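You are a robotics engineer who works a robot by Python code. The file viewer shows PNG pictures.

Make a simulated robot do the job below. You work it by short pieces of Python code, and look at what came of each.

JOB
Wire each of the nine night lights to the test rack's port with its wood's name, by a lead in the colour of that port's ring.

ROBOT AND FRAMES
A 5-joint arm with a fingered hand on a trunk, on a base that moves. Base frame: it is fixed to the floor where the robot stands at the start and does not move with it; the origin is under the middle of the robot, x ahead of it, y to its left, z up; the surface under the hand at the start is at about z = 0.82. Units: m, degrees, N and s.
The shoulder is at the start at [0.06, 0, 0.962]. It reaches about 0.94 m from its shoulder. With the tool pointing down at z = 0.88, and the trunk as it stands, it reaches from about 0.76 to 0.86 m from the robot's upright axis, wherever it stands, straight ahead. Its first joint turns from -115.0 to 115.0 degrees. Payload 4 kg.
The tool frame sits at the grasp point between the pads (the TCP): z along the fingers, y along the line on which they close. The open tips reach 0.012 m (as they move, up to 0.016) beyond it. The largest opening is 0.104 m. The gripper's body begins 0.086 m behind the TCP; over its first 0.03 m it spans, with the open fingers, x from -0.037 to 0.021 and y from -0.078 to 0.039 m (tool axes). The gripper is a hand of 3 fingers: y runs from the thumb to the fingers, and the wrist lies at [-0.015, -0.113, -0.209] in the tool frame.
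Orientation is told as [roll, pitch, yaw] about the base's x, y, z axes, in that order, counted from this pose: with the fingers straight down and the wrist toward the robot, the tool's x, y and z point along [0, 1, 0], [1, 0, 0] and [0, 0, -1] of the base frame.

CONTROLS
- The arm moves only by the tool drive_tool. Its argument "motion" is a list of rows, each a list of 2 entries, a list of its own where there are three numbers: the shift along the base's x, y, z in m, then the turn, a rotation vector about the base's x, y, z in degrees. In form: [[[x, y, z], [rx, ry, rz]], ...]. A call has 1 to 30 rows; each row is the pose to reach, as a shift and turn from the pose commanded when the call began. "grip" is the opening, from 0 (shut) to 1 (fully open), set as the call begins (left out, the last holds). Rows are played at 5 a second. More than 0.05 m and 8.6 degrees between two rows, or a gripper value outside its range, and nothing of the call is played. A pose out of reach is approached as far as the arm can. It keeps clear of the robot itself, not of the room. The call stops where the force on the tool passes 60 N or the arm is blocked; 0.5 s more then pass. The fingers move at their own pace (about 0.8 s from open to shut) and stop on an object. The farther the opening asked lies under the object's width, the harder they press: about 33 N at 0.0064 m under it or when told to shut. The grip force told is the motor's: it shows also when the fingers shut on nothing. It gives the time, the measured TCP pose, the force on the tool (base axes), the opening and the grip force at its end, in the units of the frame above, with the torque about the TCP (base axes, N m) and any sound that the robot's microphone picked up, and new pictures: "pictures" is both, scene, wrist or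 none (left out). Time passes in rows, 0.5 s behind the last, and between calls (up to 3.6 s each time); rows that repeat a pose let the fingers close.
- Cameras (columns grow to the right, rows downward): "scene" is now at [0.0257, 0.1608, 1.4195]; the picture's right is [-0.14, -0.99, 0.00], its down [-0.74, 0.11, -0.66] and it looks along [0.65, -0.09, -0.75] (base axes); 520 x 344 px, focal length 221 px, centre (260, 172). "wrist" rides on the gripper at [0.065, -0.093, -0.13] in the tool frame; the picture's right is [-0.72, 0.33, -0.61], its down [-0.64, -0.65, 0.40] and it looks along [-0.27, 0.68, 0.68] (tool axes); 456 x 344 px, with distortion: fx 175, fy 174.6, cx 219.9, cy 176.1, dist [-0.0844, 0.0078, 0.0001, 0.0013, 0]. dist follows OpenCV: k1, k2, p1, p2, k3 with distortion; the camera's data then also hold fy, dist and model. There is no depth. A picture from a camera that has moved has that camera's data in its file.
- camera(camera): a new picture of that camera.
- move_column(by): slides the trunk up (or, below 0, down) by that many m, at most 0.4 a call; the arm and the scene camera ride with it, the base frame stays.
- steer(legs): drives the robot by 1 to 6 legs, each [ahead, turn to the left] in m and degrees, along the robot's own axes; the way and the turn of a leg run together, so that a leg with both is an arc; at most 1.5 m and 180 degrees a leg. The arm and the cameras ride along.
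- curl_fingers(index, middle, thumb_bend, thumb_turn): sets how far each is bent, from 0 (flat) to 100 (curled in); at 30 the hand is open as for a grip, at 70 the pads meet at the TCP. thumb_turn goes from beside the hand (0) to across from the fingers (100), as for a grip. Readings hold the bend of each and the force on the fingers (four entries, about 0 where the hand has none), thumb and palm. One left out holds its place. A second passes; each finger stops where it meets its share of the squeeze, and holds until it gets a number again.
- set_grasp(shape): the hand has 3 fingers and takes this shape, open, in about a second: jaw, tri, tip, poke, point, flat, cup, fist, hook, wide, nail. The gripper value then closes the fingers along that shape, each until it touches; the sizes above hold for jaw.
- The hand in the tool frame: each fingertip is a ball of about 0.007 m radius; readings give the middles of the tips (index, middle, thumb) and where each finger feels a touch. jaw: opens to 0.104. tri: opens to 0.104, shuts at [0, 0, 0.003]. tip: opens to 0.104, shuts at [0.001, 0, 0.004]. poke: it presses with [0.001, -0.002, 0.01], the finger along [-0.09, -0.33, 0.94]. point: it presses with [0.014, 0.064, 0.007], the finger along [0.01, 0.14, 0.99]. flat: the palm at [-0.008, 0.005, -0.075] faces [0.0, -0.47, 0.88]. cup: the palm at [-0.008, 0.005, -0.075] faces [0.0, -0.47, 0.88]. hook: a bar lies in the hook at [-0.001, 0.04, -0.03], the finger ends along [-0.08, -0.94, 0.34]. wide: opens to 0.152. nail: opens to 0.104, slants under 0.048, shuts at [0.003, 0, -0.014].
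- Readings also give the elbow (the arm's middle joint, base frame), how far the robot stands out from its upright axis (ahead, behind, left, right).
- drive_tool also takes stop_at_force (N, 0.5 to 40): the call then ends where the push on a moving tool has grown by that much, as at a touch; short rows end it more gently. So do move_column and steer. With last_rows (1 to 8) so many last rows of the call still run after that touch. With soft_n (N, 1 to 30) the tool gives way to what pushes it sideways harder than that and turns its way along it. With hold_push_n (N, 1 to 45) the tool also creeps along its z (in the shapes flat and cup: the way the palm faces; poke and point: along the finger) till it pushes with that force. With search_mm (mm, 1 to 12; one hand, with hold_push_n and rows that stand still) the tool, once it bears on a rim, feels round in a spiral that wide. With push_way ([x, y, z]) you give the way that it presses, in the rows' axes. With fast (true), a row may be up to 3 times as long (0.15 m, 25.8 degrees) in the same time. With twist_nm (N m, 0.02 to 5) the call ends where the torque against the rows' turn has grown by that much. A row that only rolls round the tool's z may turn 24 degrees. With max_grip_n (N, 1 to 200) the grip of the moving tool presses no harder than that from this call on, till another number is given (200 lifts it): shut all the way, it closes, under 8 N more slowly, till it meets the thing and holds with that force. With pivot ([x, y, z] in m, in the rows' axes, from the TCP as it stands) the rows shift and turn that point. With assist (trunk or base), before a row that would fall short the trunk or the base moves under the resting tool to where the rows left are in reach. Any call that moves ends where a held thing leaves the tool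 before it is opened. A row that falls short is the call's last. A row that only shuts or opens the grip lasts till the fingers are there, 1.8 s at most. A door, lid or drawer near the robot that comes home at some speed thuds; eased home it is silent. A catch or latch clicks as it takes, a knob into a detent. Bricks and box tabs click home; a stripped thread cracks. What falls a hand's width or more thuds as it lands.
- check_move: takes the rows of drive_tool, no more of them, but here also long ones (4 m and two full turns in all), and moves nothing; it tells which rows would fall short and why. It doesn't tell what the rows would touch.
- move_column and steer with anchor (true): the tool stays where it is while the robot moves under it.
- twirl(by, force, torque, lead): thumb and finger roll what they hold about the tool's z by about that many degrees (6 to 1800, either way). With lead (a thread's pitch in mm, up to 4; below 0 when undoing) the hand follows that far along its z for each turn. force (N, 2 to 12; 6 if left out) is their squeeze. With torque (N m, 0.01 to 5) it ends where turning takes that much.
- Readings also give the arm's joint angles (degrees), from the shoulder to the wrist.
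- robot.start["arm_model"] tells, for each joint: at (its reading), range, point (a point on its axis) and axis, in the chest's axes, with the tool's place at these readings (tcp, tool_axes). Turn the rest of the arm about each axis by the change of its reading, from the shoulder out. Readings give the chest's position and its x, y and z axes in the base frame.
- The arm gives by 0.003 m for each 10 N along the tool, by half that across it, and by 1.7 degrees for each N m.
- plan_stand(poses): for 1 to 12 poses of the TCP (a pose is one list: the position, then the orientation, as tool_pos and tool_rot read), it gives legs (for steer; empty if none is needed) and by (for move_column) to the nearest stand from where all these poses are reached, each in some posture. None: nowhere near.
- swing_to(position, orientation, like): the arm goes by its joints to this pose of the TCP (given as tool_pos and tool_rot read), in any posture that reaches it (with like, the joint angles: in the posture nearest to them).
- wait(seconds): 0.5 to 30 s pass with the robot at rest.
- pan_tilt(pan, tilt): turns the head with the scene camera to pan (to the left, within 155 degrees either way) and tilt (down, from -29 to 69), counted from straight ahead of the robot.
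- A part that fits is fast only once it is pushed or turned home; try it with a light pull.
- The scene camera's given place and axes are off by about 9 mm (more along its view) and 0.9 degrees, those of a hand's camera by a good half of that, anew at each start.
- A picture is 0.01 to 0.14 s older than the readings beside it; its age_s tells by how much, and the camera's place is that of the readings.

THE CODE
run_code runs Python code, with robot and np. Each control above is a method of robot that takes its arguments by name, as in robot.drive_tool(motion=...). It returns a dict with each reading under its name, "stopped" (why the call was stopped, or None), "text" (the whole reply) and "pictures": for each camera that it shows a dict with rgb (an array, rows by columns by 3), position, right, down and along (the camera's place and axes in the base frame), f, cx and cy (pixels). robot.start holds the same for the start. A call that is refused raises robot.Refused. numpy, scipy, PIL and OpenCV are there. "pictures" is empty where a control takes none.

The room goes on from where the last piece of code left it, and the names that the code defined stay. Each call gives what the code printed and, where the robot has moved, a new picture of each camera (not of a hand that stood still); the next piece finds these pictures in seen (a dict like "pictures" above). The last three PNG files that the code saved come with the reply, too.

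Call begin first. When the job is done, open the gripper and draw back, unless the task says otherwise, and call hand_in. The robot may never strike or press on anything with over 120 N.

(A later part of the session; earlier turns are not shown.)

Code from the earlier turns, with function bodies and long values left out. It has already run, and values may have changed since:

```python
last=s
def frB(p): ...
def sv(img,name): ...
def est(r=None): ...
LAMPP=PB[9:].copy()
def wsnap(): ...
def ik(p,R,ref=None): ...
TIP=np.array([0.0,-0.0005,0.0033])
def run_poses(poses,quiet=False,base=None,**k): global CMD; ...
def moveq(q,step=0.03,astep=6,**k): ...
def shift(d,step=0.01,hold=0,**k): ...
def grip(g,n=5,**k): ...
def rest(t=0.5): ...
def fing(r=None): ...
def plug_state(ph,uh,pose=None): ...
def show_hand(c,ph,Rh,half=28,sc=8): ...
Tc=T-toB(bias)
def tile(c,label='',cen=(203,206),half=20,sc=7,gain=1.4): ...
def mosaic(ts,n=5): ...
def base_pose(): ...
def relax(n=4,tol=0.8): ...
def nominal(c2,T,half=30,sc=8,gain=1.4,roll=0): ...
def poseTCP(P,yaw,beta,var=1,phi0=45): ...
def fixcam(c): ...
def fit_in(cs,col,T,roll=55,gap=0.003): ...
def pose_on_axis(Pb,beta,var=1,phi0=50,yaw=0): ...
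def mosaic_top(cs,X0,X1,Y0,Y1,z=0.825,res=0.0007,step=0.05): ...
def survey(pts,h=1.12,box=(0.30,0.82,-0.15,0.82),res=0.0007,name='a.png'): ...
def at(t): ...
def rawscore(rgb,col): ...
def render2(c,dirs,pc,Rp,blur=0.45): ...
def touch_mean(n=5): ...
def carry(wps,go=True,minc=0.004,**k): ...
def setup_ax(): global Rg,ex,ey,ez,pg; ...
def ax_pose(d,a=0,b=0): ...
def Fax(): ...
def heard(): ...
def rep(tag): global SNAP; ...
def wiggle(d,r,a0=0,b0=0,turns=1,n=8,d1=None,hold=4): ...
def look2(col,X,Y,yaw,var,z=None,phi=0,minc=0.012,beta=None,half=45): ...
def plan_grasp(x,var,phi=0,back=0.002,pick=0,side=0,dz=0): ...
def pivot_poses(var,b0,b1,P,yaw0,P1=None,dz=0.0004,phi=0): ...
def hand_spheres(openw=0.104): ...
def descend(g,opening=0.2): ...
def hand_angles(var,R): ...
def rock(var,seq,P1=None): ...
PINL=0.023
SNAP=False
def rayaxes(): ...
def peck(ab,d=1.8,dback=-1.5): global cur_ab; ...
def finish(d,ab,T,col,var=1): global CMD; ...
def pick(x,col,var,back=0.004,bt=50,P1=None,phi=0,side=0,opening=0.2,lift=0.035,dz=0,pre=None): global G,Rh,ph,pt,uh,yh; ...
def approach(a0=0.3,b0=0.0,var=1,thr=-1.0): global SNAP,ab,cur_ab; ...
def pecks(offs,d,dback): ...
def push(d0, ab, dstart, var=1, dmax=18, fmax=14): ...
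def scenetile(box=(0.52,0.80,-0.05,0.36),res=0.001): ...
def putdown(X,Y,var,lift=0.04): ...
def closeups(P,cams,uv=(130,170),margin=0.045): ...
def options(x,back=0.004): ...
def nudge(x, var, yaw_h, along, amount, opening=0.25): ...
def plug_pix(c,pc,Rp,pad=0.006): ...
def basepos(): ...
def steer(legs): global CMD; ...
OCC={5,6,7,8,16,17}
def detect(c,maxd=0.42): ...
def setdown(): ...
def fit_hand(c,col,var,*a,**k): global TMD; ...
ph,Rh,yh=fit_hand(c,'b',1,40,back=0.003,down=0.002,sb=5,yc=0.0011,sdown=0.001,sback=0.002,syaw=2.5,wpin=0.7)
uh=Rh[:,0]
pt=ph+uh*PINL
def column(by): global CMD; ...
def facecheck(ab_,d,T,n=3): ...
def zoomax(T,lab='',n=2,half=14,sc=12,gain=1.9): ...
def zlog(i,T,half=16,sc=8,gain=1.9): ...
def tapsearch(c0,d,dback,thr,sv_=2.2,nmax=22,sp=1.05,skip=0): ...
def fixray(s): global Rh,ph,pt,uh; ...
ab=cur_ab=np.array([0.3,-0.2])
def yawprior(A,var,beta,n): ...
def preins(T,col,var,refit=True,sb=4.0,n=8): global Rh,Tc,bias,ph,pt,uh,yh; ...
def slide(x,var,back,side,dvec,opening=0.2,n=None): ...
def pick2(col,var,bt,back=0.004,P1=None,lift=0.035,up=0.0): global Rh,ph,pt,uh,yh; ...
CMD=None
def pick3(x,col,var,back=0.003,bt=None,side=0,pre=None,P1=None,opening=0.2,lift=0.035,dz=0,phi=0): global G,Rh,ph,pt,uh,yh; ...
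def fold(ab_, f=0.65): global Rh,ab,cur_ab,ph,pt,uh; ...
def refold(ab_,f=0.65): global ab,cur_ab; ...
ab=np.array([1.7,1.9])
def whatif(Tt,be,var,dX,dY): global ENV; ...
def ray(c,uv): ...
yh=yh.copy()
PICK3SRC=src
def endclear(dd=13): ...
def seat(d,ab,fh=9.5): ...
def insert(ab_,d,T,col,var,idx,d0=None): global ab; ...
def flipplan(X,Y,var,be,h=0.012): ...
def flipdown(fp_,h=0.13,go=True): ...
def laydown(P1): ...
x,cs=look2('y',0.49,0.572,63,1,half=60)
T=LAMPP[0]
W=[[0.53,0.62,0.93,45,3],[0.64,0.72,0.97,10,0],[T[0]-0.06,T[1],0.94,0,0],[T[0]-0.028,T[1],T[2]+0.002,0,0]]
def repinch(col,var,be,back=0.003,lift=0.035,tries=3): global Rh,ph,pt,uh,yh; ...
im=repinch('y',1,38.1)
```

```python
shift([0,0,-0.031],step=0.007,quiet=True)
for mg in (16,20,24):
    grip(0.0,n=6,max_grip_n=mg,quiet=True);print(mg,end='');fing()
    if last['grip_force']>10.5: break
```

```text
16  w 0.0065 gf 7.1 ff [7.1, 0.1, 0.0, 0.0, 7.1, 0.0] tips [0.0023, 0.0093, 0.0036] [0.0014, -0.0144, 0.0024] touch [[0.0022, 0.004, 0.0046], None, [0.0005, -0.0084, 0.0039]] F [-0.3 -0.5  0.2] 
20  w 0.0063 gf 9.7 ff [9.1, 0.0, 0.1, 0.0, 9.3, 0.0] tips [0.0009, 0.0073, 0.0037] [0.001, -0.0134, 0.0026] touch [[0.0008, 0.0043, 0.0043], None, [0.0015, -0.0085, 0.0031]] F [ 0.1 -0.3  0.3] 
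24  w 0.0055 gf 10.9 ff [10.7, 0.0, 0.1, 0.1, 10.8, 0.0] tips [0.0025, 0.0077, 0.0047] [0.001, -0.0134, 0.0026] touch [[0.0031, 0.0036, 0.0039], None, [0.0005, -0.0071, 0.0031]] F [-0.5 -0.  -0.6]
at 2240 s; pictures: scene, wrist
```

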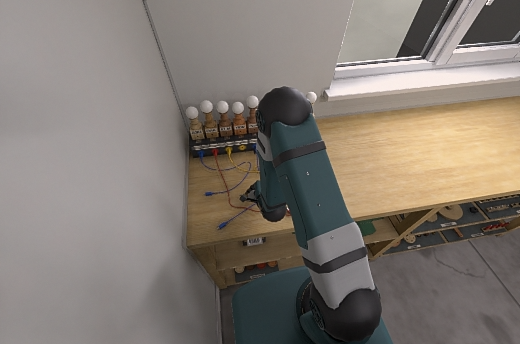

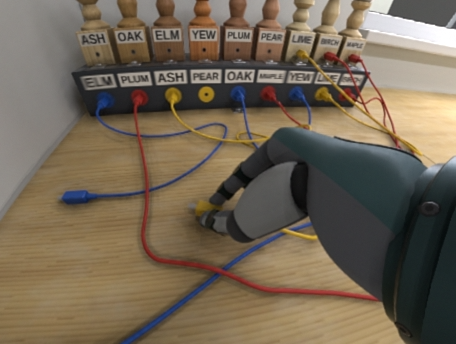

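```python
grip(0.0,n=3,max_grip_n=10,quiet=True)
shift([0,0,-0.007],step=0.0015,stop_at_force=2.0,quiet=True);grip(0.25,n=5,quiet=True);shift([0,0,0.04],quiet=True)
x,cs=look2('y',0.486,0.572,63,1,half=45);options(x)
src=PICK3SRC.replace("up=0.0003):","up=0.0003,off=0.0007):").replace("    grip(0.0,n=7,max_grip_n=5,quiet=True);fing()\n","    if max(last['finger forces'])>0.4 or last['stopped']:\n        p,R=base_pose();run_poses([(p+[0,0,off],R)]*2,quiet=True);fing()\n    grip(0.0,n=7,max_grip_n=5,quiet=True);fing()\n",1);exec(src);PICK3SRC=src
```

```text
0.4877 0.5716 0.8287 yaw 57.2 pitch -2.1 roll -14.7 rms 0.089
-8 [(1, 54, np.True_)]
0 [(1, 47, np.True_)]
8 [(1, 38, np.True_)]
at 2249 s; pictures: scene, wrist, a.png
```

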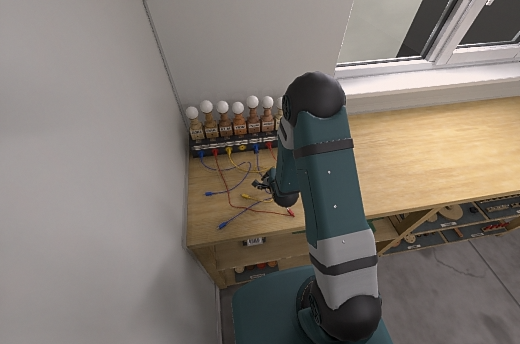

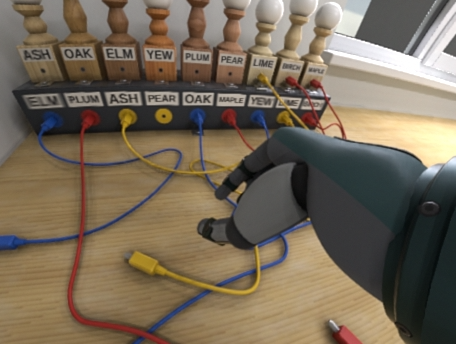

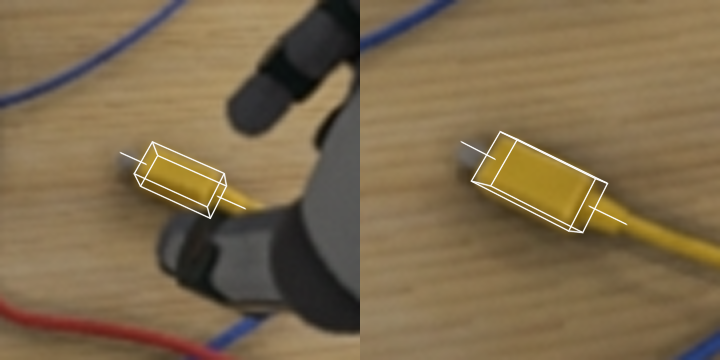

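```python
src=PICK3SRC.replace("be=bt-8*np.sign(bt-be)","be=bt-min(8,0.4*abs(bt-be))*np.sign(bt-be)");exec(src);PICK3SRC=src
im=pick3(x,'y',1,back=0.003,bt=35,up=0.0);sv(im,'a.png')
```

```text
grasp beta 46.7 [-10.4  55.7 135.7 -68.3  60.5] {'table': 0.002, 'left': 0.21, 'back': 0.399, 'rack': 0.232, 'lamps': 0.267, 'sill': 0.548}
t 2253.3 pos [0.6264, 0.4053, 0.8314] rot [46.6, 0.0, -49.3] F [-0.5, 0.1, 1.4] w 0.0205 gf 0.0 q [-10.4  56.1 135.2 -67.9  60.5] stopped stopped in row 9: the force on the tool changed by as much as was asked; the commanded pose now lies on the row's line, as far along as the tool got
tips at [0.4867 0.5695 0.8283] target 0.4861 0.569
  w 0.0205 gf 0.0 ff [0.3, 0.1, 0.0, 0.0, 0.4, 0.0] tips [-0.0012, 0.0175, 0.0041] [-0.0002, -0.0178, 0.0034] touch [None, None, [-0.0052, -0.0207, 0.0109]] F [-0.5 -0.   1.4] 
  w 0.0209 gf 0.0 ff [0.1, 0.0, 0.1, 0.0, 0.4, 0.0] tips [-0.0002, 0.0177, 0.0034] [0.0003, -0.0191, 0.0039] touch [None, None, [-0.0059, -0.0213, 0.0117]] F [-0.2 -0.4  0.8] 
  w 0.0054 gf 5.1 ff [5.5, 0.1, 0.0, 0.0, 5.4, 0.1] tips [-0.0002, 0.0123, 0.0047] [-0.0002, -0.0107, 0.0027] touch [[0.0006, 0.007, 0.0036], None, [-0.0005, -0.0046, 0.0025]] F [-0.1 -0.9 -0.6] 
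yaw 64.1 {'table': 0.001, 'left': 0.197, 'back': 0.392, 'rack': 0.225, 'lamps': 0.259, 'sill': 0.542} [-10.6  49.7 134.7 -53.5  49.3]
  w 0.0054 gf 5.0 ff [5.8, 0.0, 0.0, 0.0, 5.2, 0.0] tips [0.0001, 0.012, 0.0033] [0.0002, -0.0116, 0.0028] touch [[0.0015, 0.0067, 0.0047], None, [0.0004, -0.0048, 0.0026]] F [ 1.2 -0.3  0.8] 
touch mm [[1.0, 7.1, 4.2], [0.8, -4.8, 3.2]]
  w 0.0066 gf 12.0 ff [11.8, 0.0, 0.1, 0.1, 11.7, 0.1] tips [0.0006, 0.0112, 0.0038] [0.0013, -0.0102, 0.0032] touch [[0.0013, 0.0068, 0.0037], None, [0.001, -0.0049, 0.003]] F [ 0.3  0.2 -0.2] 
in hand: back 2.7 y 1.1 down 2.6 beta 42.5 yaw 5.3 roll -0.7 rms 0.042 pin tip [18.2 -1.  22.5]
plug [ 0.4975  0.593   0.8587 69.4584 -7.5027]
at 2264 s; pictures: scene, wrist, a.png
```

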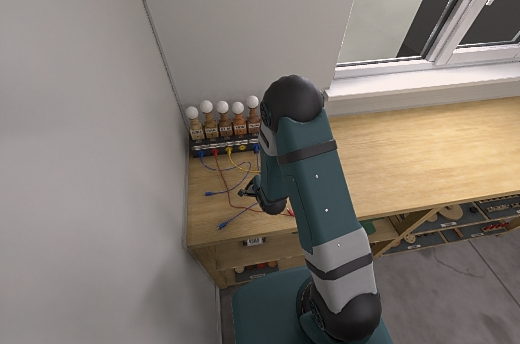

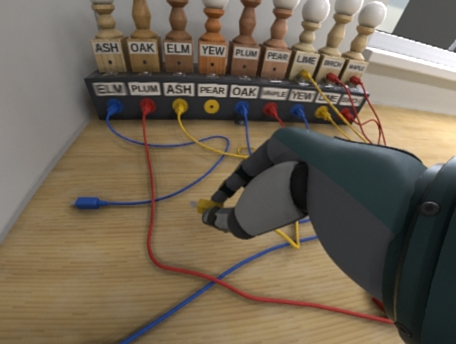

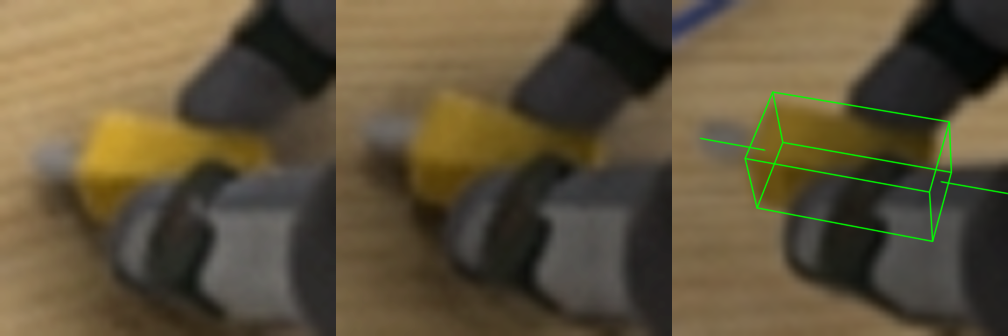

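```python
T=LAMPP[0]
W=[[0.53,0.62,0.93,45,0],[0.64,0.71,0.97,12,0],[T[0]-0.06,T[1],0.94,0,0],[T[0]-0.035,T[1],T[2]+0.004,0,0]]
pl=carry(W,stop=2.3,quiet=True,minc=0.002);print(last['stopped']);fing();rest()
im=preins(T,'y',1);sv(im,'a.png');endclear();fold((1.4,1.8));endclear()
```

```text
32 rows; end q [-22.8  54.1  79.3  14.8 150.3] {'table': 0.041, 'left': 0.051, 'back': 0.187, 'rack': 0.026, 'lamps': 0.053, 'sill': 0.535}
None
  w 0.0067 gf 12.2 ff [12.4, 0.0, 0.1, 0.0, 12.3, 0.0] tips [0.0006, 0.0112, 0.0038] [0.0013, -0.0102, 0.0032] touch [[0.001, 0.0059, 0.0044], None, [0.0013, -0.0043, 0.0024]] F [ 0.5 -0.3  1. ] 
touch mm [[0.7, 7.9, 4.0], [0.9, -4.1, 3.2]]
pnp [9, 10, 11, 3] shift mm [ 0.6386 -1.0996  0.3457] deg [-0.0163  0.0114  0.0091] res px 0.06
yaw prior 3.5
in hand: back 3.6 y 1.6 down 3.1 beta 47.9 yaw 3.6 roll -0.5 rms 0.049 pin tip [16.5  0.1 25.1]
tip-target mm [-34.3   0.6   1.2] axis [ 0.995  0.068 -0.069]
camera [0.71  0.658 1.07 ] gap to lamp front 43.9 index [0.7613 0.737  0.9167] [0.7481 0.7199 0.9126] {'table': 76.3, 'left': 51.3, 'back': 140.8, 'rack': -0.2, 'lamps': 6.4, 'sill': 549.0}
axis turned 3.1 deg
camera [0.719 0.663 1.075] gap to lamp front 34.7 index [0.761  0.737  0.9163] [0.7481 0.7195 0.9135] {'table': 78.6, 'left': 50.4, 'back': 140.3, 'rack': 0.7, 'lamps': 5.9, 'sill': 551.7}
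at 2283 s; pictures: scene, wrist, a.png
```

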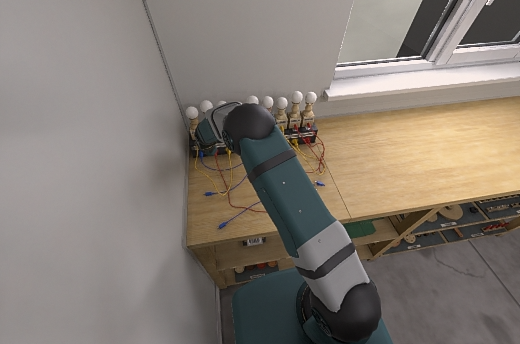

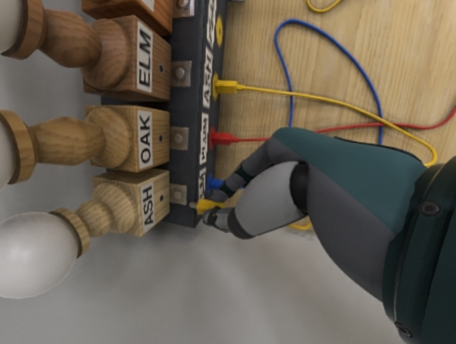

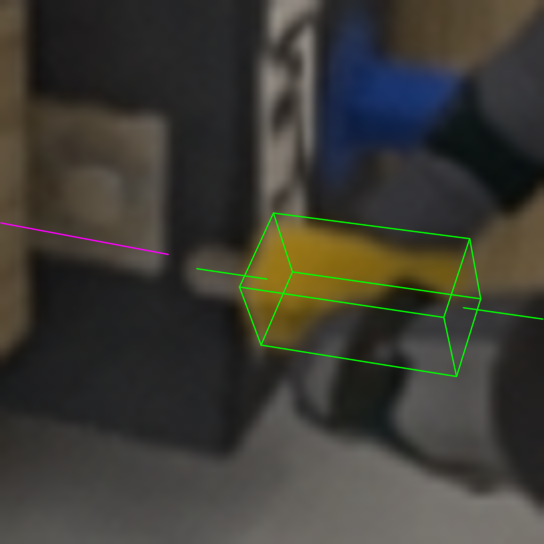

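```python
pl=carry([[Tc[0]-0.02,Tc[1],Tc[2]+0.001,0,0]],quiet=True,minc=0.001,stop=3)
d,im=approach(0.2,0.3,1);sv(im,'a.png');print(d);fing()
F=pecks([(1.6,0),(-1.6,0),(0,1.6),(0,-1.6)],d+0.3,d-3)
```

```text
2 rows; end q [-22.7  56.1  76.9  13.3 153.4] {'table': 0.079, 'left': 0.05, 'back': 0.173, 'rack': 0.013, 'lamps': 0.039, 'sill': 0.56}
d-3.0 F [-0.1  0.1  0.2] at [-2.7  1.1  0. ] gf 11.9 idx [ 0.6 11.2  3.8] th [ 1.  -9.3  2.4]  
d-1.5 F [-0.   0.4  0. ] at [-1.3  1.5 -0.1] gf 11.9 idx [ 0.6 11.2  3.8] th [ 1.  -9.3  2.4]  
d0.0 F [ 0.1  0.2 -0.2] at [-0.   1.6  0.5] gf 12.3 idx [ 0.6 11.2  3.8] th [ 1.  -9.3  2.4]  
d1.0 F [-0.2  0.6  0.1] at [1.1 1.1 0.2] gf 11.6 idx [ 1.1 10.   4.6] th [ 1.1 -7.9  2.2]  
d2.0 F [-0.7  0.1  0.1] at [1.7 1.  1. ] gf 12.5 idx [ 1.1 10.   4.6] th [ 1.1 -7.9  2.2]  
d3.0 F [-1.3 -0.1 -0.2] at [2.5 1.3 0.4] gf 11.6 idx [ 1.1 10.   4.6] th [ 0.9 -7.8  2.5]  
3
  w 0.0064 gf 11.6 ff [10.3, 0.0, 0.0, 0.1, 10.1, 0.0] tips [0.0011, 0.01, 0.0046] [0.0009, -0.0078, 0.0025] touch [[0.0013, 0.0057, 0.0035], None, [0.0016, -0.007, 0.0027]] F [-1.1 -0.1  0.9] 
peck (1.6, 0) F [-1.4 -0.5 -0.2] at [ 2.8  2.4 -0.3] gf 12.3 idx [ 1.1 10.   4.6] th [-0.1 -7.7  3.1]  
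peck (-1.6, 0) F [-1.5  1.1 -0.2] at [ 2.6 -0.   0.6] gf 11.6 idx [ 1.1 10.   4.6] th [ 2.  -7.8  2.9]  
peck (0, 1.6) F [-1.2  0.6 -0.3] at [3.  1.3 1.3] gf 11.8 idx [ 0.7 10.9  4. ] th [ 0.6 -6.7  1.9]  
peck (0, -1.6) F [-2.3  1.3  0.3] at [ 3.4  1.6 -1.5] gf 12.5 idx [ 0.4 10.4  4.2] th [ 0.5 -7.8  1.8]
at 2304 s; pictures: scene, wrist, a.png
```

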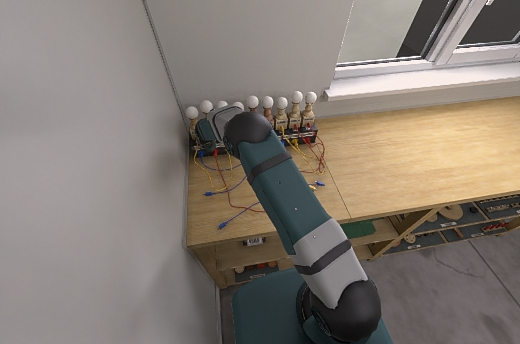

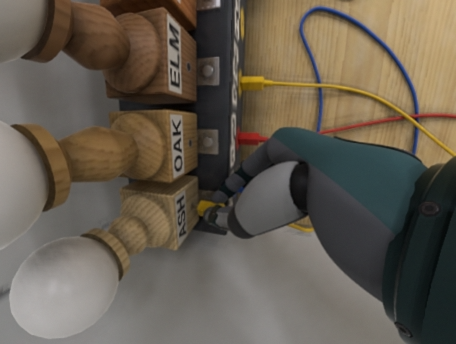

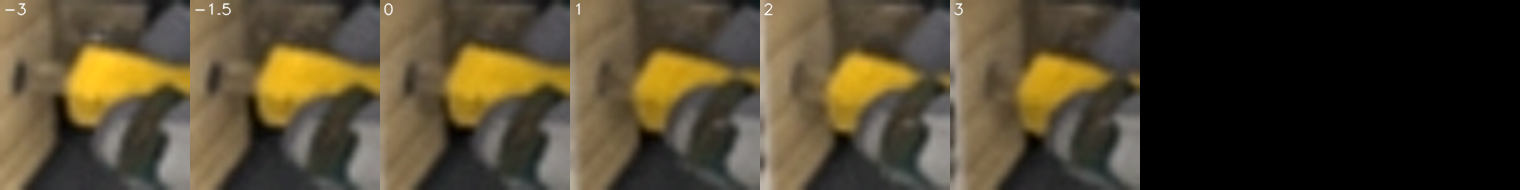

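```python
print(last['t'],OCC,SNAP,ab,cur_ab,d,T)
rest(0.5);fing();rep('now')
```

```text
2304.1 {0, 1, 2, 4, 5, 6, 7, 8, 15, 16, 17} False [0.2 0.3] [ 0.2 -1.3] 3 [0.7756 0.7421 0.9241]
  w 0.0058 gf 12.5 ff [11.7, 0.0, 0.0, 0.0, 10.3, 0.1] tips [0.0004, 0.0104, 0.0042] [0.0005, -0.0078, 0.0018] touch [[0.0005, 0.0058, 0.004], None, [0.0008, -0.0063, 0.0018]] F [-1.2 -0.3 -1.2] 
now F [-2.2  1.3 -0.1] at [ 3.5  1.6 -1.6] gf 12.5 idx [ 0.4 10.4  4.2] th [ 0.5 -7.8  1.8]
at 2305 s; pictures: scene, wrist
```

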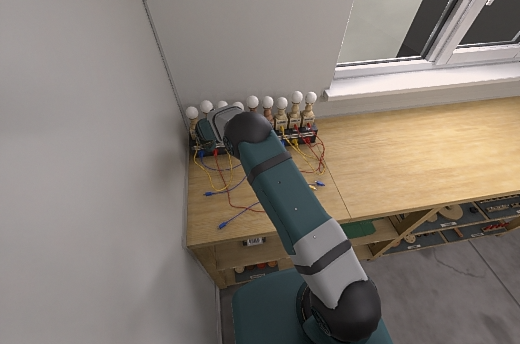

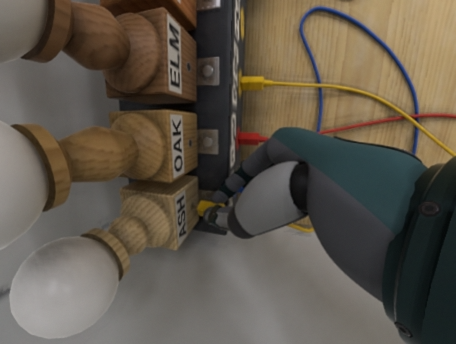

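```python
ab=np.array([0.6,0.6]);F=peck(ab,d=3.0,dback=0);rep('p')
d,im=push(0.8,ab,3.0,1,fmax=12);sv(im,'a.png');print(d,SNAP);fing()
```

```text
p F [-2.   1.  -0.3] at [ 2.5  1.5 -0.2] gf 12.4 idx [ 0.4 10.4  4.2] th [ 0.8 -7.3  2.6]  
d4.0 F [-1.5 -0.1 -0.1] at [3.6 1.3 0.2] gf 12.9 idx [ 0.4 10.4  4.2] th [ 1.1 -7.6  2.7]  
d5.0 F [-3.6  0.3 -0.5] at [ 4.5  1.1 -0.6] gf 12.8 idx [ 0.4 10.4  4.2] th [ 1.1 -7.6  2.7]  
d6.0 F [-3.1  0.3 -0.4] at [ 4.8  2.  -0.6] gf 18.7 idx [ 1.2 10.8  4.5] th [-0.1 -7.6  1.3]  
d7.0 F [-5.5  0.6 -0.9] at [ 5.1  1.6 -1.1] gf 17.9 idx [ 1.2 10.8  4.5] th [ 0.9 -7.5  3.8]  
d8.0 F [-4.6  0.9 -0.6] at [ 6.2  1.8 -1.2] gf 24.2 idx [ 0.6 10.1  4.1] th [ 1.  -7.6  2.1]  
d9.0 F [-6.2  0.7 -0.3] at [ 7.5  1.8 -1.3] gf 24.3 idx [0.9 8.6 4.6] th [ 1.  -7.6  2.1]  
d10.0 F [-6.   0.1 -0.5] at [ 7.3  1.8 -1.7] gf 31.2 idx [0.9 8.6 4.6] th [ 1.5 -6.5  2.6]  
d11.0 F [-5.8  1.4 -0.7] at [ 9.1  1.5 -1.3] gf 30.9 idx [0.9 8.6 4.6] th [ 1.5 -6.5  2.6]  
d12.0 F [-5.6  0.8 -0.4] at [ 9.6  3.2 -1.1] gf 31.5 idx [0.9 8.6 4.6] th [ 1.5 -6.5  2.6]  
d13.0 F [-5.7  0.9 -0.8] at [11.2  1.7 -1.5] gf 31.3 idx [0.9 8.6 4.6] th [ 1.5 -6.5  2.6] heard: snap 
13.0 True
  w 0.0052 gf 31.3 ff [30.2, 0.0, 0.1, 0.0, 28.9, 0.0] tips [0.0009, 0.0086, 0.0046] [0.0015, -0.0065, 0.0026] touch [[0.0012, 0.0064, 0.0032], None, [0.0011, -0.0056, 0.0023]] F [-5.3 -1.1 -0.1]
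at 2348 s; pictures: scene, wrist, a.png
```

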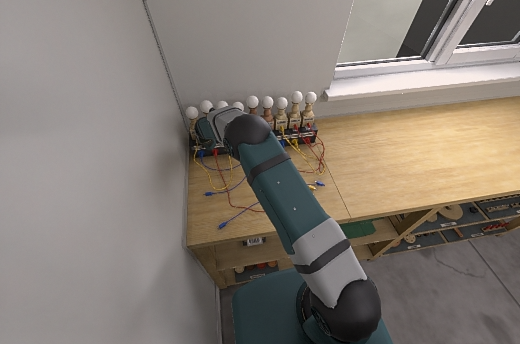

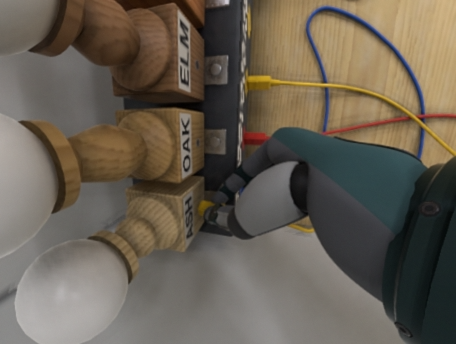

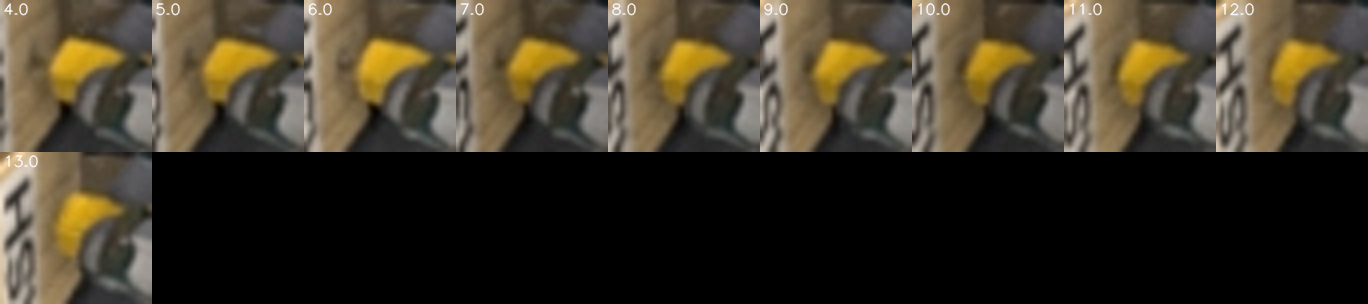

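```python
def finish2(d,ab,T,col,var=1,op=0.15,sh=0.0012):
    global CMD
    dd=d+0.8
    for i in range(8):
        if Fax()[0]>2.0: break
        dd-=np.clip((3.2-Fax()[0])*0.28,0.5,3);run_poses([ax_pose(dd,*ab)]*4,quiet=True)
    rep('pull %.1f'%dd)
    dd+=max(0.5,Fax()[0]*0.35)+0.5;run_poses([ax_pose(dd,*ab)]*4,quiet=True,max_grip_n=12);rep('neutral')
    p,R=base_pose();s_=-R[:,1]*sh;run_poses([(p,R)]+[(p+s_,R)]*5,quiet=True,grip=op);fing()
    p,R=base_pose();run_poses([(p-R[:,2]*k,R) for k in (0.003,0.007,0.012,0.018,0.025)],stop_at_force=5,quiet=True);fing()
    if last['stopped']: return tile(wsnap(),cen=(208,208),half=40,sc=6,gain=1.3)
    p,R=est();CMD=None;moveq(ik(p+frB([-0.022,0,0.025]),R),quiet=True);rest()
    c=wsnap();i1,i2,cc=nominal(c,T,roll=50*var,half=24,sc=7)
    try: fit_in([fixcam(c)],col,T,roll=50*var,gap=0)
    except Exception as e: print('fit failed',e)
    return np.hstack([i1,i2])
d=seat(d,ab);im=finish2(d,ab,T,'y',1);sv(im,'b.png');OCC.add(9)
```

```text
seat 13.7 F [-7.7  0.8 -1. ] at [10.9  2.8 -1. ] gf 30.8 idx [0.9 8.6 4.6] th [ 0.3 -8.6  2.7]  
seat 14.4 F [-8.3  1.7 -1.7] at [11.3  2.1 -1.1] gf 30.4 idx [0.9 8.6 4.6] th [ 0.9 -6.6  2. ]  
seat 15.1 F [-8.4  0.9 -1.3] at [11.5  2.2 -0.6] gf 31.9 idx [0.9 8.6 4.6] th [ 0.9 -6.6  2. ]  
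seat 15.8 F [-10.3   2.1  -1.9] at [11.7  2.4 -0.5] gf 31.5 idx [0.9 8.6 4.6] th [ 0.9 -6.6  2. ]  
pull 8.7 F [ 2.1  2.  -0.4] at [10.7  2.3 -0.6] gf 31.3 idx [0.9 8.6 4.6] th [ 1.4 -8.3  2.3]  
neutral F [ 0.8  3.  -0.5] at [11.8  2.4 -1.7] gf 12.5 idx [1.  9.2 3.6] th [ 0.3 -9.3  3.2]  
  w 0.0129 gf 0.0 ff [1.4, 0.0, 0.0, 0.1, 0.0, 0.1] tips [0.0008, 0.0134, 0.0047] [-0.0005, -0.0144, 0.0024] touch [[0.0004, 0.0127, 0.0068], None, None] F [ 0.2 -0.7  0. ] 
  w 0.0152 gf 0.1 ff [0.1, 0.1, 0.1, 0.0, 0.0, 0.0] tips [0.0007, 0.0156, 0.005] [-0.0001, -0.0161, 0.0034] touch None F [0.1 0.3 0. ] 
seated: gap 0.0 mm  dY 0.6 dZ 0.5 yaw -3.2 pitch 2.6 roll 42.7 rms 0.083
at 2363 s; pictures: scene, wrist, b.png
```

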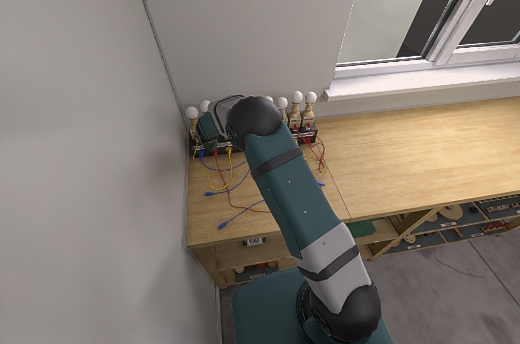

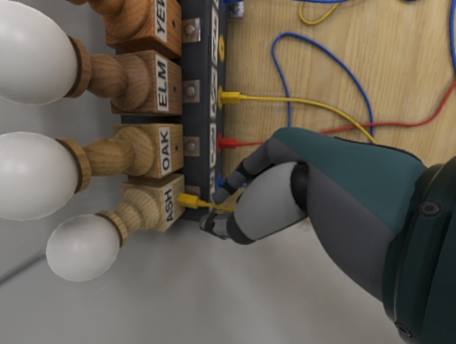

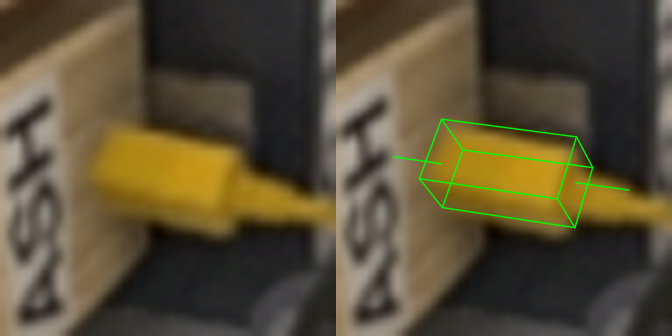

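```python
shift([-0.05,-0.01,0.05],step=0.02,quiet=True)
cs=survey([(0.55,0.62),(0.48,0.45),(0.52,0.25)],box=(0.30,0.80,0.05,0.82))
```

```text
code47:13: RuntimeWarning: overflow encountered in cast
  uvf=uv.reshape(*A.shape,2).astype(np.float32)
at 2372 s; pictures: scene, wrist, a.png
```

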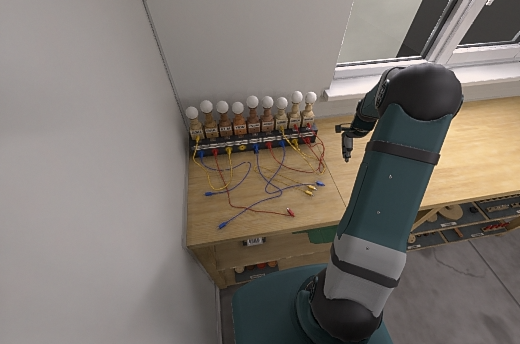

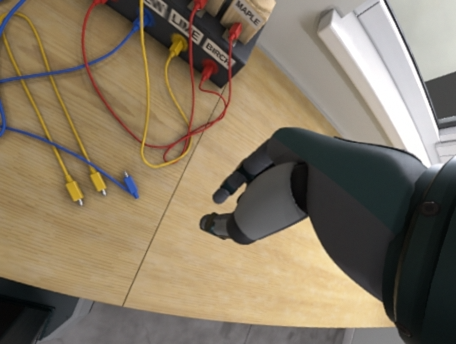

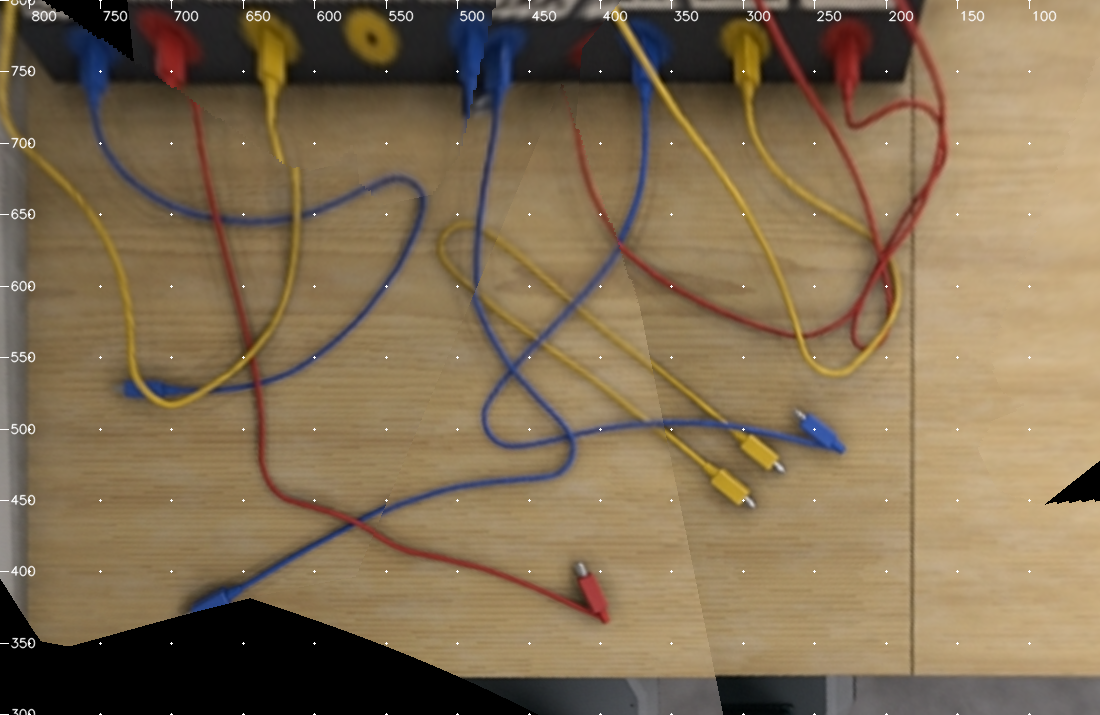

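```python
x,cs=look2('b',0.498,0.249,55,1,half=60);options(x)
```

```text
0.4971 0.2486 0.8267 yaw 47.4 pitch 10.8 roll 11.0 rms 0.275
-8 [(1, 15, np.True_), (-1, -16, np.True_)]
0 [(1, 13, np.True_), (-1, -19, np.True_)]
8 [(1, 11, np.True_), (-1, -23, np.True_)]
at 2376 s; pictures: scene, wrist, a.png
```

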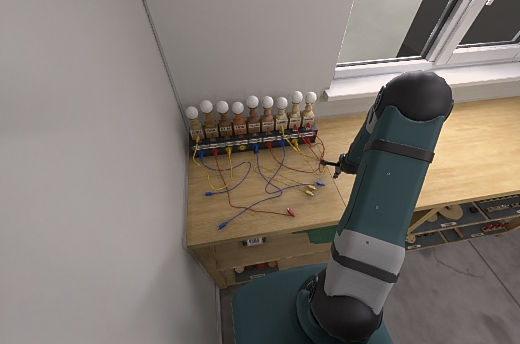

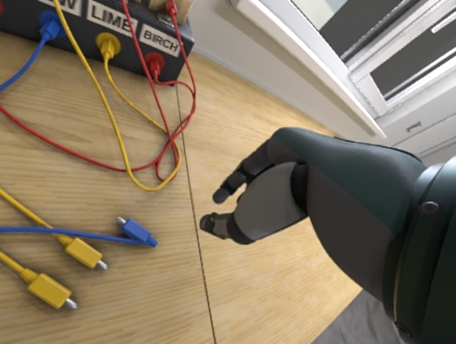

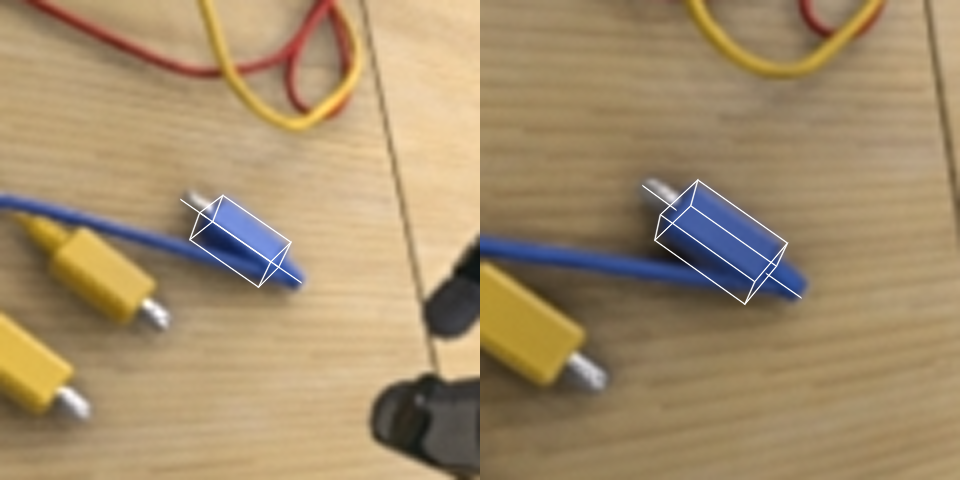

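```python
x[:2]=[0.498,0.248];x[3]=np.radians(51)
nudge(x,1,50,0.0195,-0.018,opening=0.12)
x,cs=look2('b',0.502,0.243,28,1,half=60,beta=30);options(x)
```

```text
beta 12.8 0.19689289470313287
tips at [0.5108 0.2635 0.8279] target 0.5103 0.2632
  w 0.0124 gf 0.0 ff [0.0, 0.1, 0.0, 0.0, 1.0, 0.1] tips [-0.0002, 0.0131, 0.0043] [0.0008, -0.0124, 0.0034] touch [None, None, [-0.0047, -0.0155, 0.011]] F [0.1 0.  1.7] 
0.5003 0.2410 0.8277 yaw 18.9 pitch 2.3 roll -0.9 rms 0.238
-8 [(1, 52, np.True_)]
0 [(1, 45, np.True_)]
8 [(1, 37, np.True_)]
at 2386 s; pictures: scene, wrist, a.png
```

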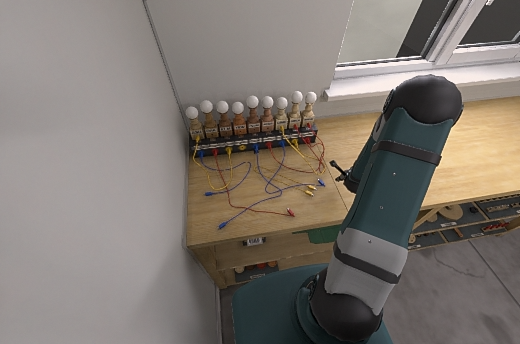

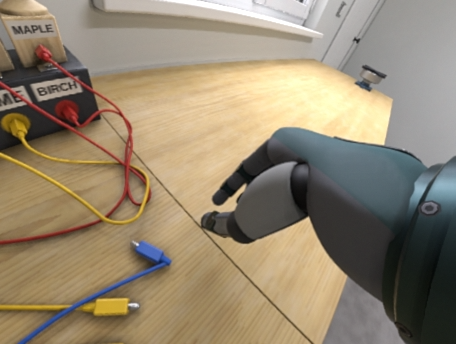

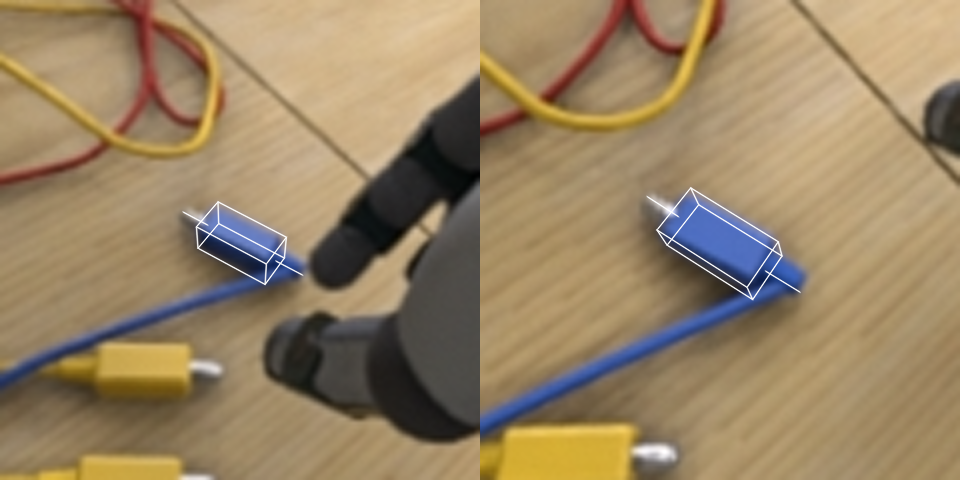

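```python
x[:2]=[0.5006,0.2402];x[3]=np.radians(24)
im=pick3(x,'b',1,back=0.0,opening=0.17,lift=0.05);sv(im,'b.png')
W=[[0.49,0.33,0.93,35,0],[0.46,0.50,0.93,55,0],[0.44,0.64,0.90,70,0]]
pl=carry(W,go=False)
pl=carry(W,stop=2.3,quiet=True);print(last['stopped']);fing()
sv(scenetile((0.30,0.80,0.1,0.82),0.001),'a.png')
```

```text
grasp beta 36.5 [ 28.5  50.6 129.  -49.7  50.9] {'table': 0.002, 'left': 0.337, 'back': 0.396, 'rack': 0.229, 'lamps': 0.27, 'sill': 0.39}
t 2389.9 pos [0.547, 0.0877, 0.8323] rot [36.3, 0.1, -82.5] F [0.2, 0.4, 0.0] w 0.0183 gf 0.1 q [ 28.5  50.9 128.5 -49.3  50.9] stopped stopped in row 9: the force on the tool changed by as much as was asked; the commanded pose now lies on the row's line, as far along as the tool got
tips at [0.5016 0.2404 0.8288] target 0.5006 0.2402
  w 0.0183 gf 0.1 ff [0.0, 0.0, 0.0, 0.0, 0.7, 0.0] tips [-0.0004, 0.0153, 0.0041] [0.0, -0.0164, 0.003] touch [None, None, [-0.0057, -0.0182, 0.0114]] F [0.1 0.4 0. ] 
  w 0.0183 gf 0.0 ff [0.0, 0.1, 0.0, 0.0, 0.0, 0.0] tips [-0.0004, 0.0153, 0.0041] [0.0002, -0.0171, 0.0033] touch None F [0.2 0.8 0.2] 
  w 0.0043 gf 5.3 ff [6.3, 0.1, 0.1, 0.0, 6.3, 0.0] tips [0.0003, 0.0105, 0.0056] [0.0004, -0.0107, 0.0033] touch [[0.0008, 0.0062, 0.0051], None, [0.0005, -0.0062, 0.0035]] F [-1.1 -0.   0.4] 
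touch mm [[0.6, 5.9, 3.9], [-0.2, -6.1, 3.4]]
  w 0.0048 gf 12.0 ff [12.8, 0.0, 0.0, 0.0, 12.7, 0.1] tips [0.0015, 0.0095, 0.0041] [-0.0006, -0.0107, 0.003] touch [[0.0007, 0.0055, 0.0039], None, [0.0, -0.0057, 0.0034]] F [-0.1  0.2 -0.5] 
in hand: back -0.2 y -0.2 down 2.8 beta 40.0 yaw 6.1 roll -0.2 rms 0.148 pin tip [16.6 -2.6 20. ]
plug [ 0.5219  0.2518  0.8764 30.1251 -3.6731]
Traceback (most recent call last):
  File "code203", line 4, in <module>
    pl=carry(W,go=False)
  File "code53", line 5, in carry
    for w_ in wps: pl+=plan_plug(pt,uh,w_,start=pl[-1] if pl else None)
                       ~~~~~~~~~^^^^^^^^^^^^^^^^^^^^^^^^^^^^^^^^^^^^^^^
  File "code24", line 27, in plan_plug
    if not qok(ik(*o)): raise Exception('joint limit %s at %s'%(ik(*o),plug_state(ph,uh,o)))
                        ^^^^^^^^^^^^^^^^^^^^^^^^^^^^^^^^^^^^^^^^^^^^^^^^^^^^^^^^^^^^^^^^^^^^
Exception: joint limit [ 22.1699  30.8174 145.3956 -48.9142  53.6913] at [ 0.4923  0.3245  0.9262 34.6557 -0.2594]
at 2401 s; pictures: scene, wrist, b.png
```

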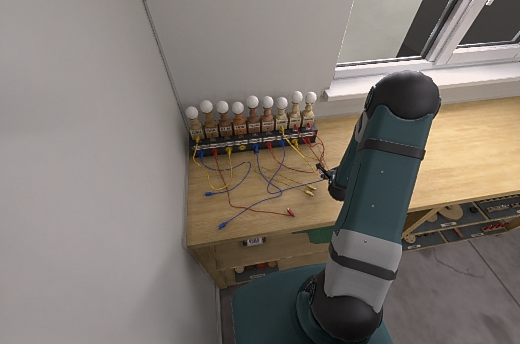

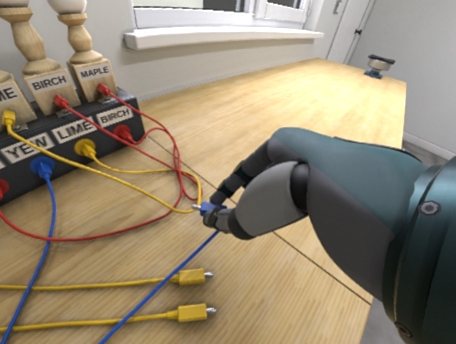

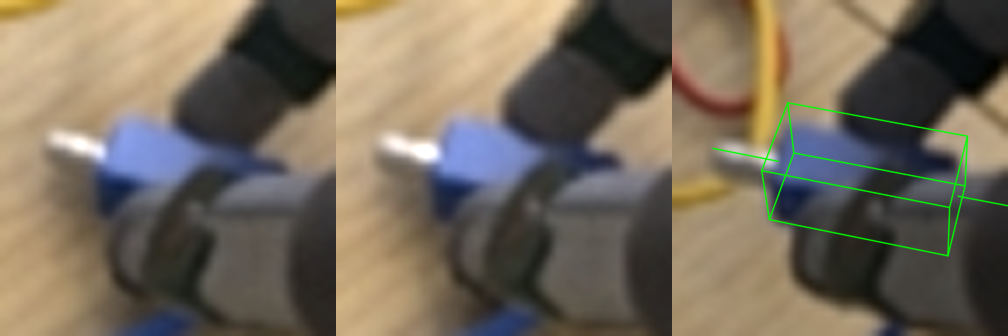

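```python
column(0.07)
W=[[0.50,0.35,0.94,38,-5],[0.48,0.50,0.93,58,-5],[0.46,0.65,0.90,75,-3]]
pl=carry(W,stop=2.3,quiet=True);print(last['stopped']);fing()
sv(scenetile((0.30,0.80,0.1,0.82),0.001),'a.png')
```

```text
chest z 1.231 None
35 rows; end q [-18.8  47.8 136.3 -50.6  54.9] {'table': 0.075, 'left': 0.154, 'back': 0.399, 'rack': 0.236, 'lamps': 0.265, 'sill': 0.39}
None
  w 0.0048 gf 11.9 ff [12.8, 0.0, 0.1, 0.0, 12.9, 0.0] tips [0.0015, 0.0095, 0.0041] [-0.0006, -0.0107, 0.003] touch [[0.0015, 0.0061, 0.0033], None, [-0.0001, -0.0061, 0.0027]] F [-0.3 -1.1 -0.8]
at 2419 s; pictures: scene, wrist, a.png
```

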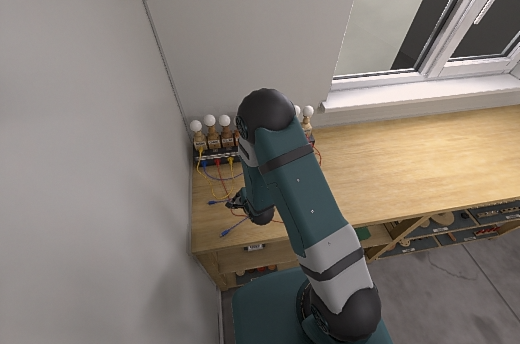

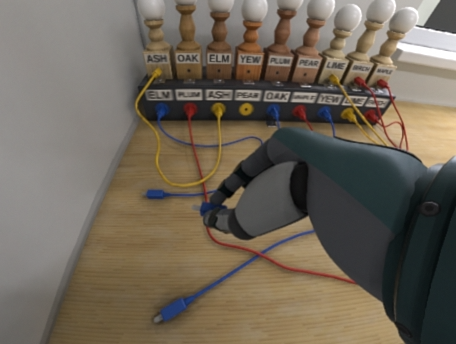

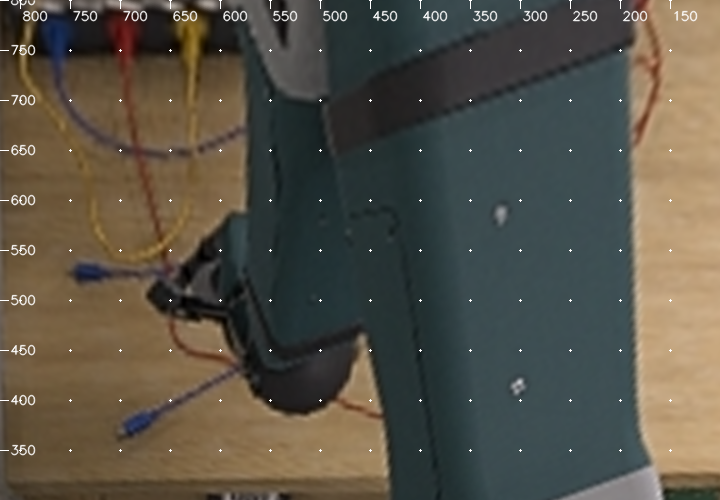

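```python
yh=yh.copy();yh[3]=36
putdown(0.485,0.575,1)
shift([0,0,0.06],step=0.02,quiet=True)
cs=survey([(0.52,0.55),(0.50,0.36)],h=1.10,box=(0.30,0.80,0.15,0.82))
```

```text
put down yaw 64.4
at 2432 s; pictures: scene, wrist, a.png
```

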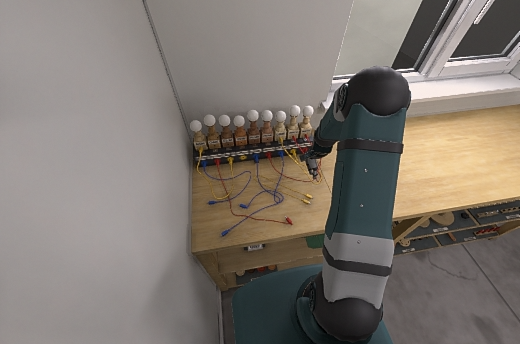

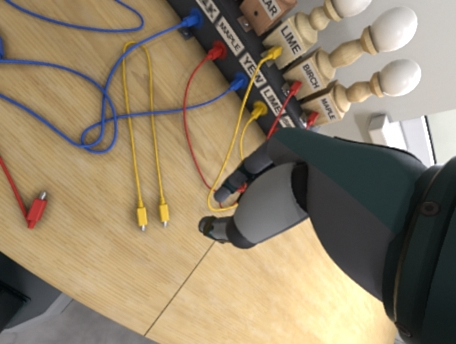

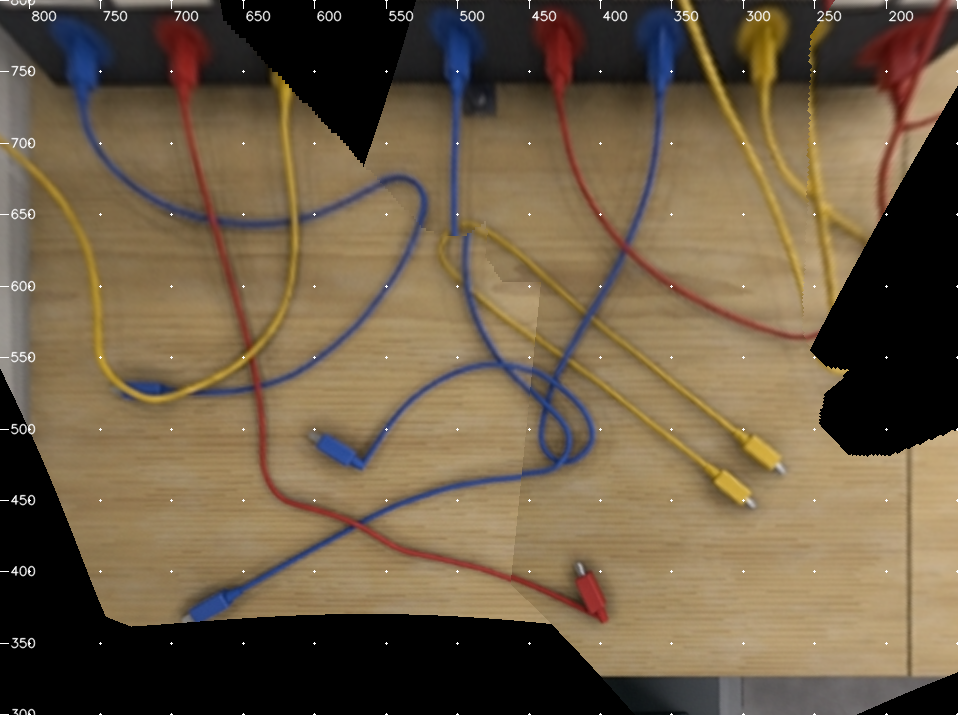

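```python
x,cs=look2('y',0.484,0.287,-128,-1,half=60);options(x)
```

```text
0.4819 0.2891 0.8287 yaw -129.9 pitch -1.2 roll 11.6 rms 0.078
-8 [(1, 24, np.True_), (-1, -11, np.True_)]
0 [(1, 21, np.True_), (-1, -14, np.True_)]
8 [(1, 17, np.True_), (-1, -16, np.True_)]
at 2435 s; pictures: scene, wrist, a.png
```

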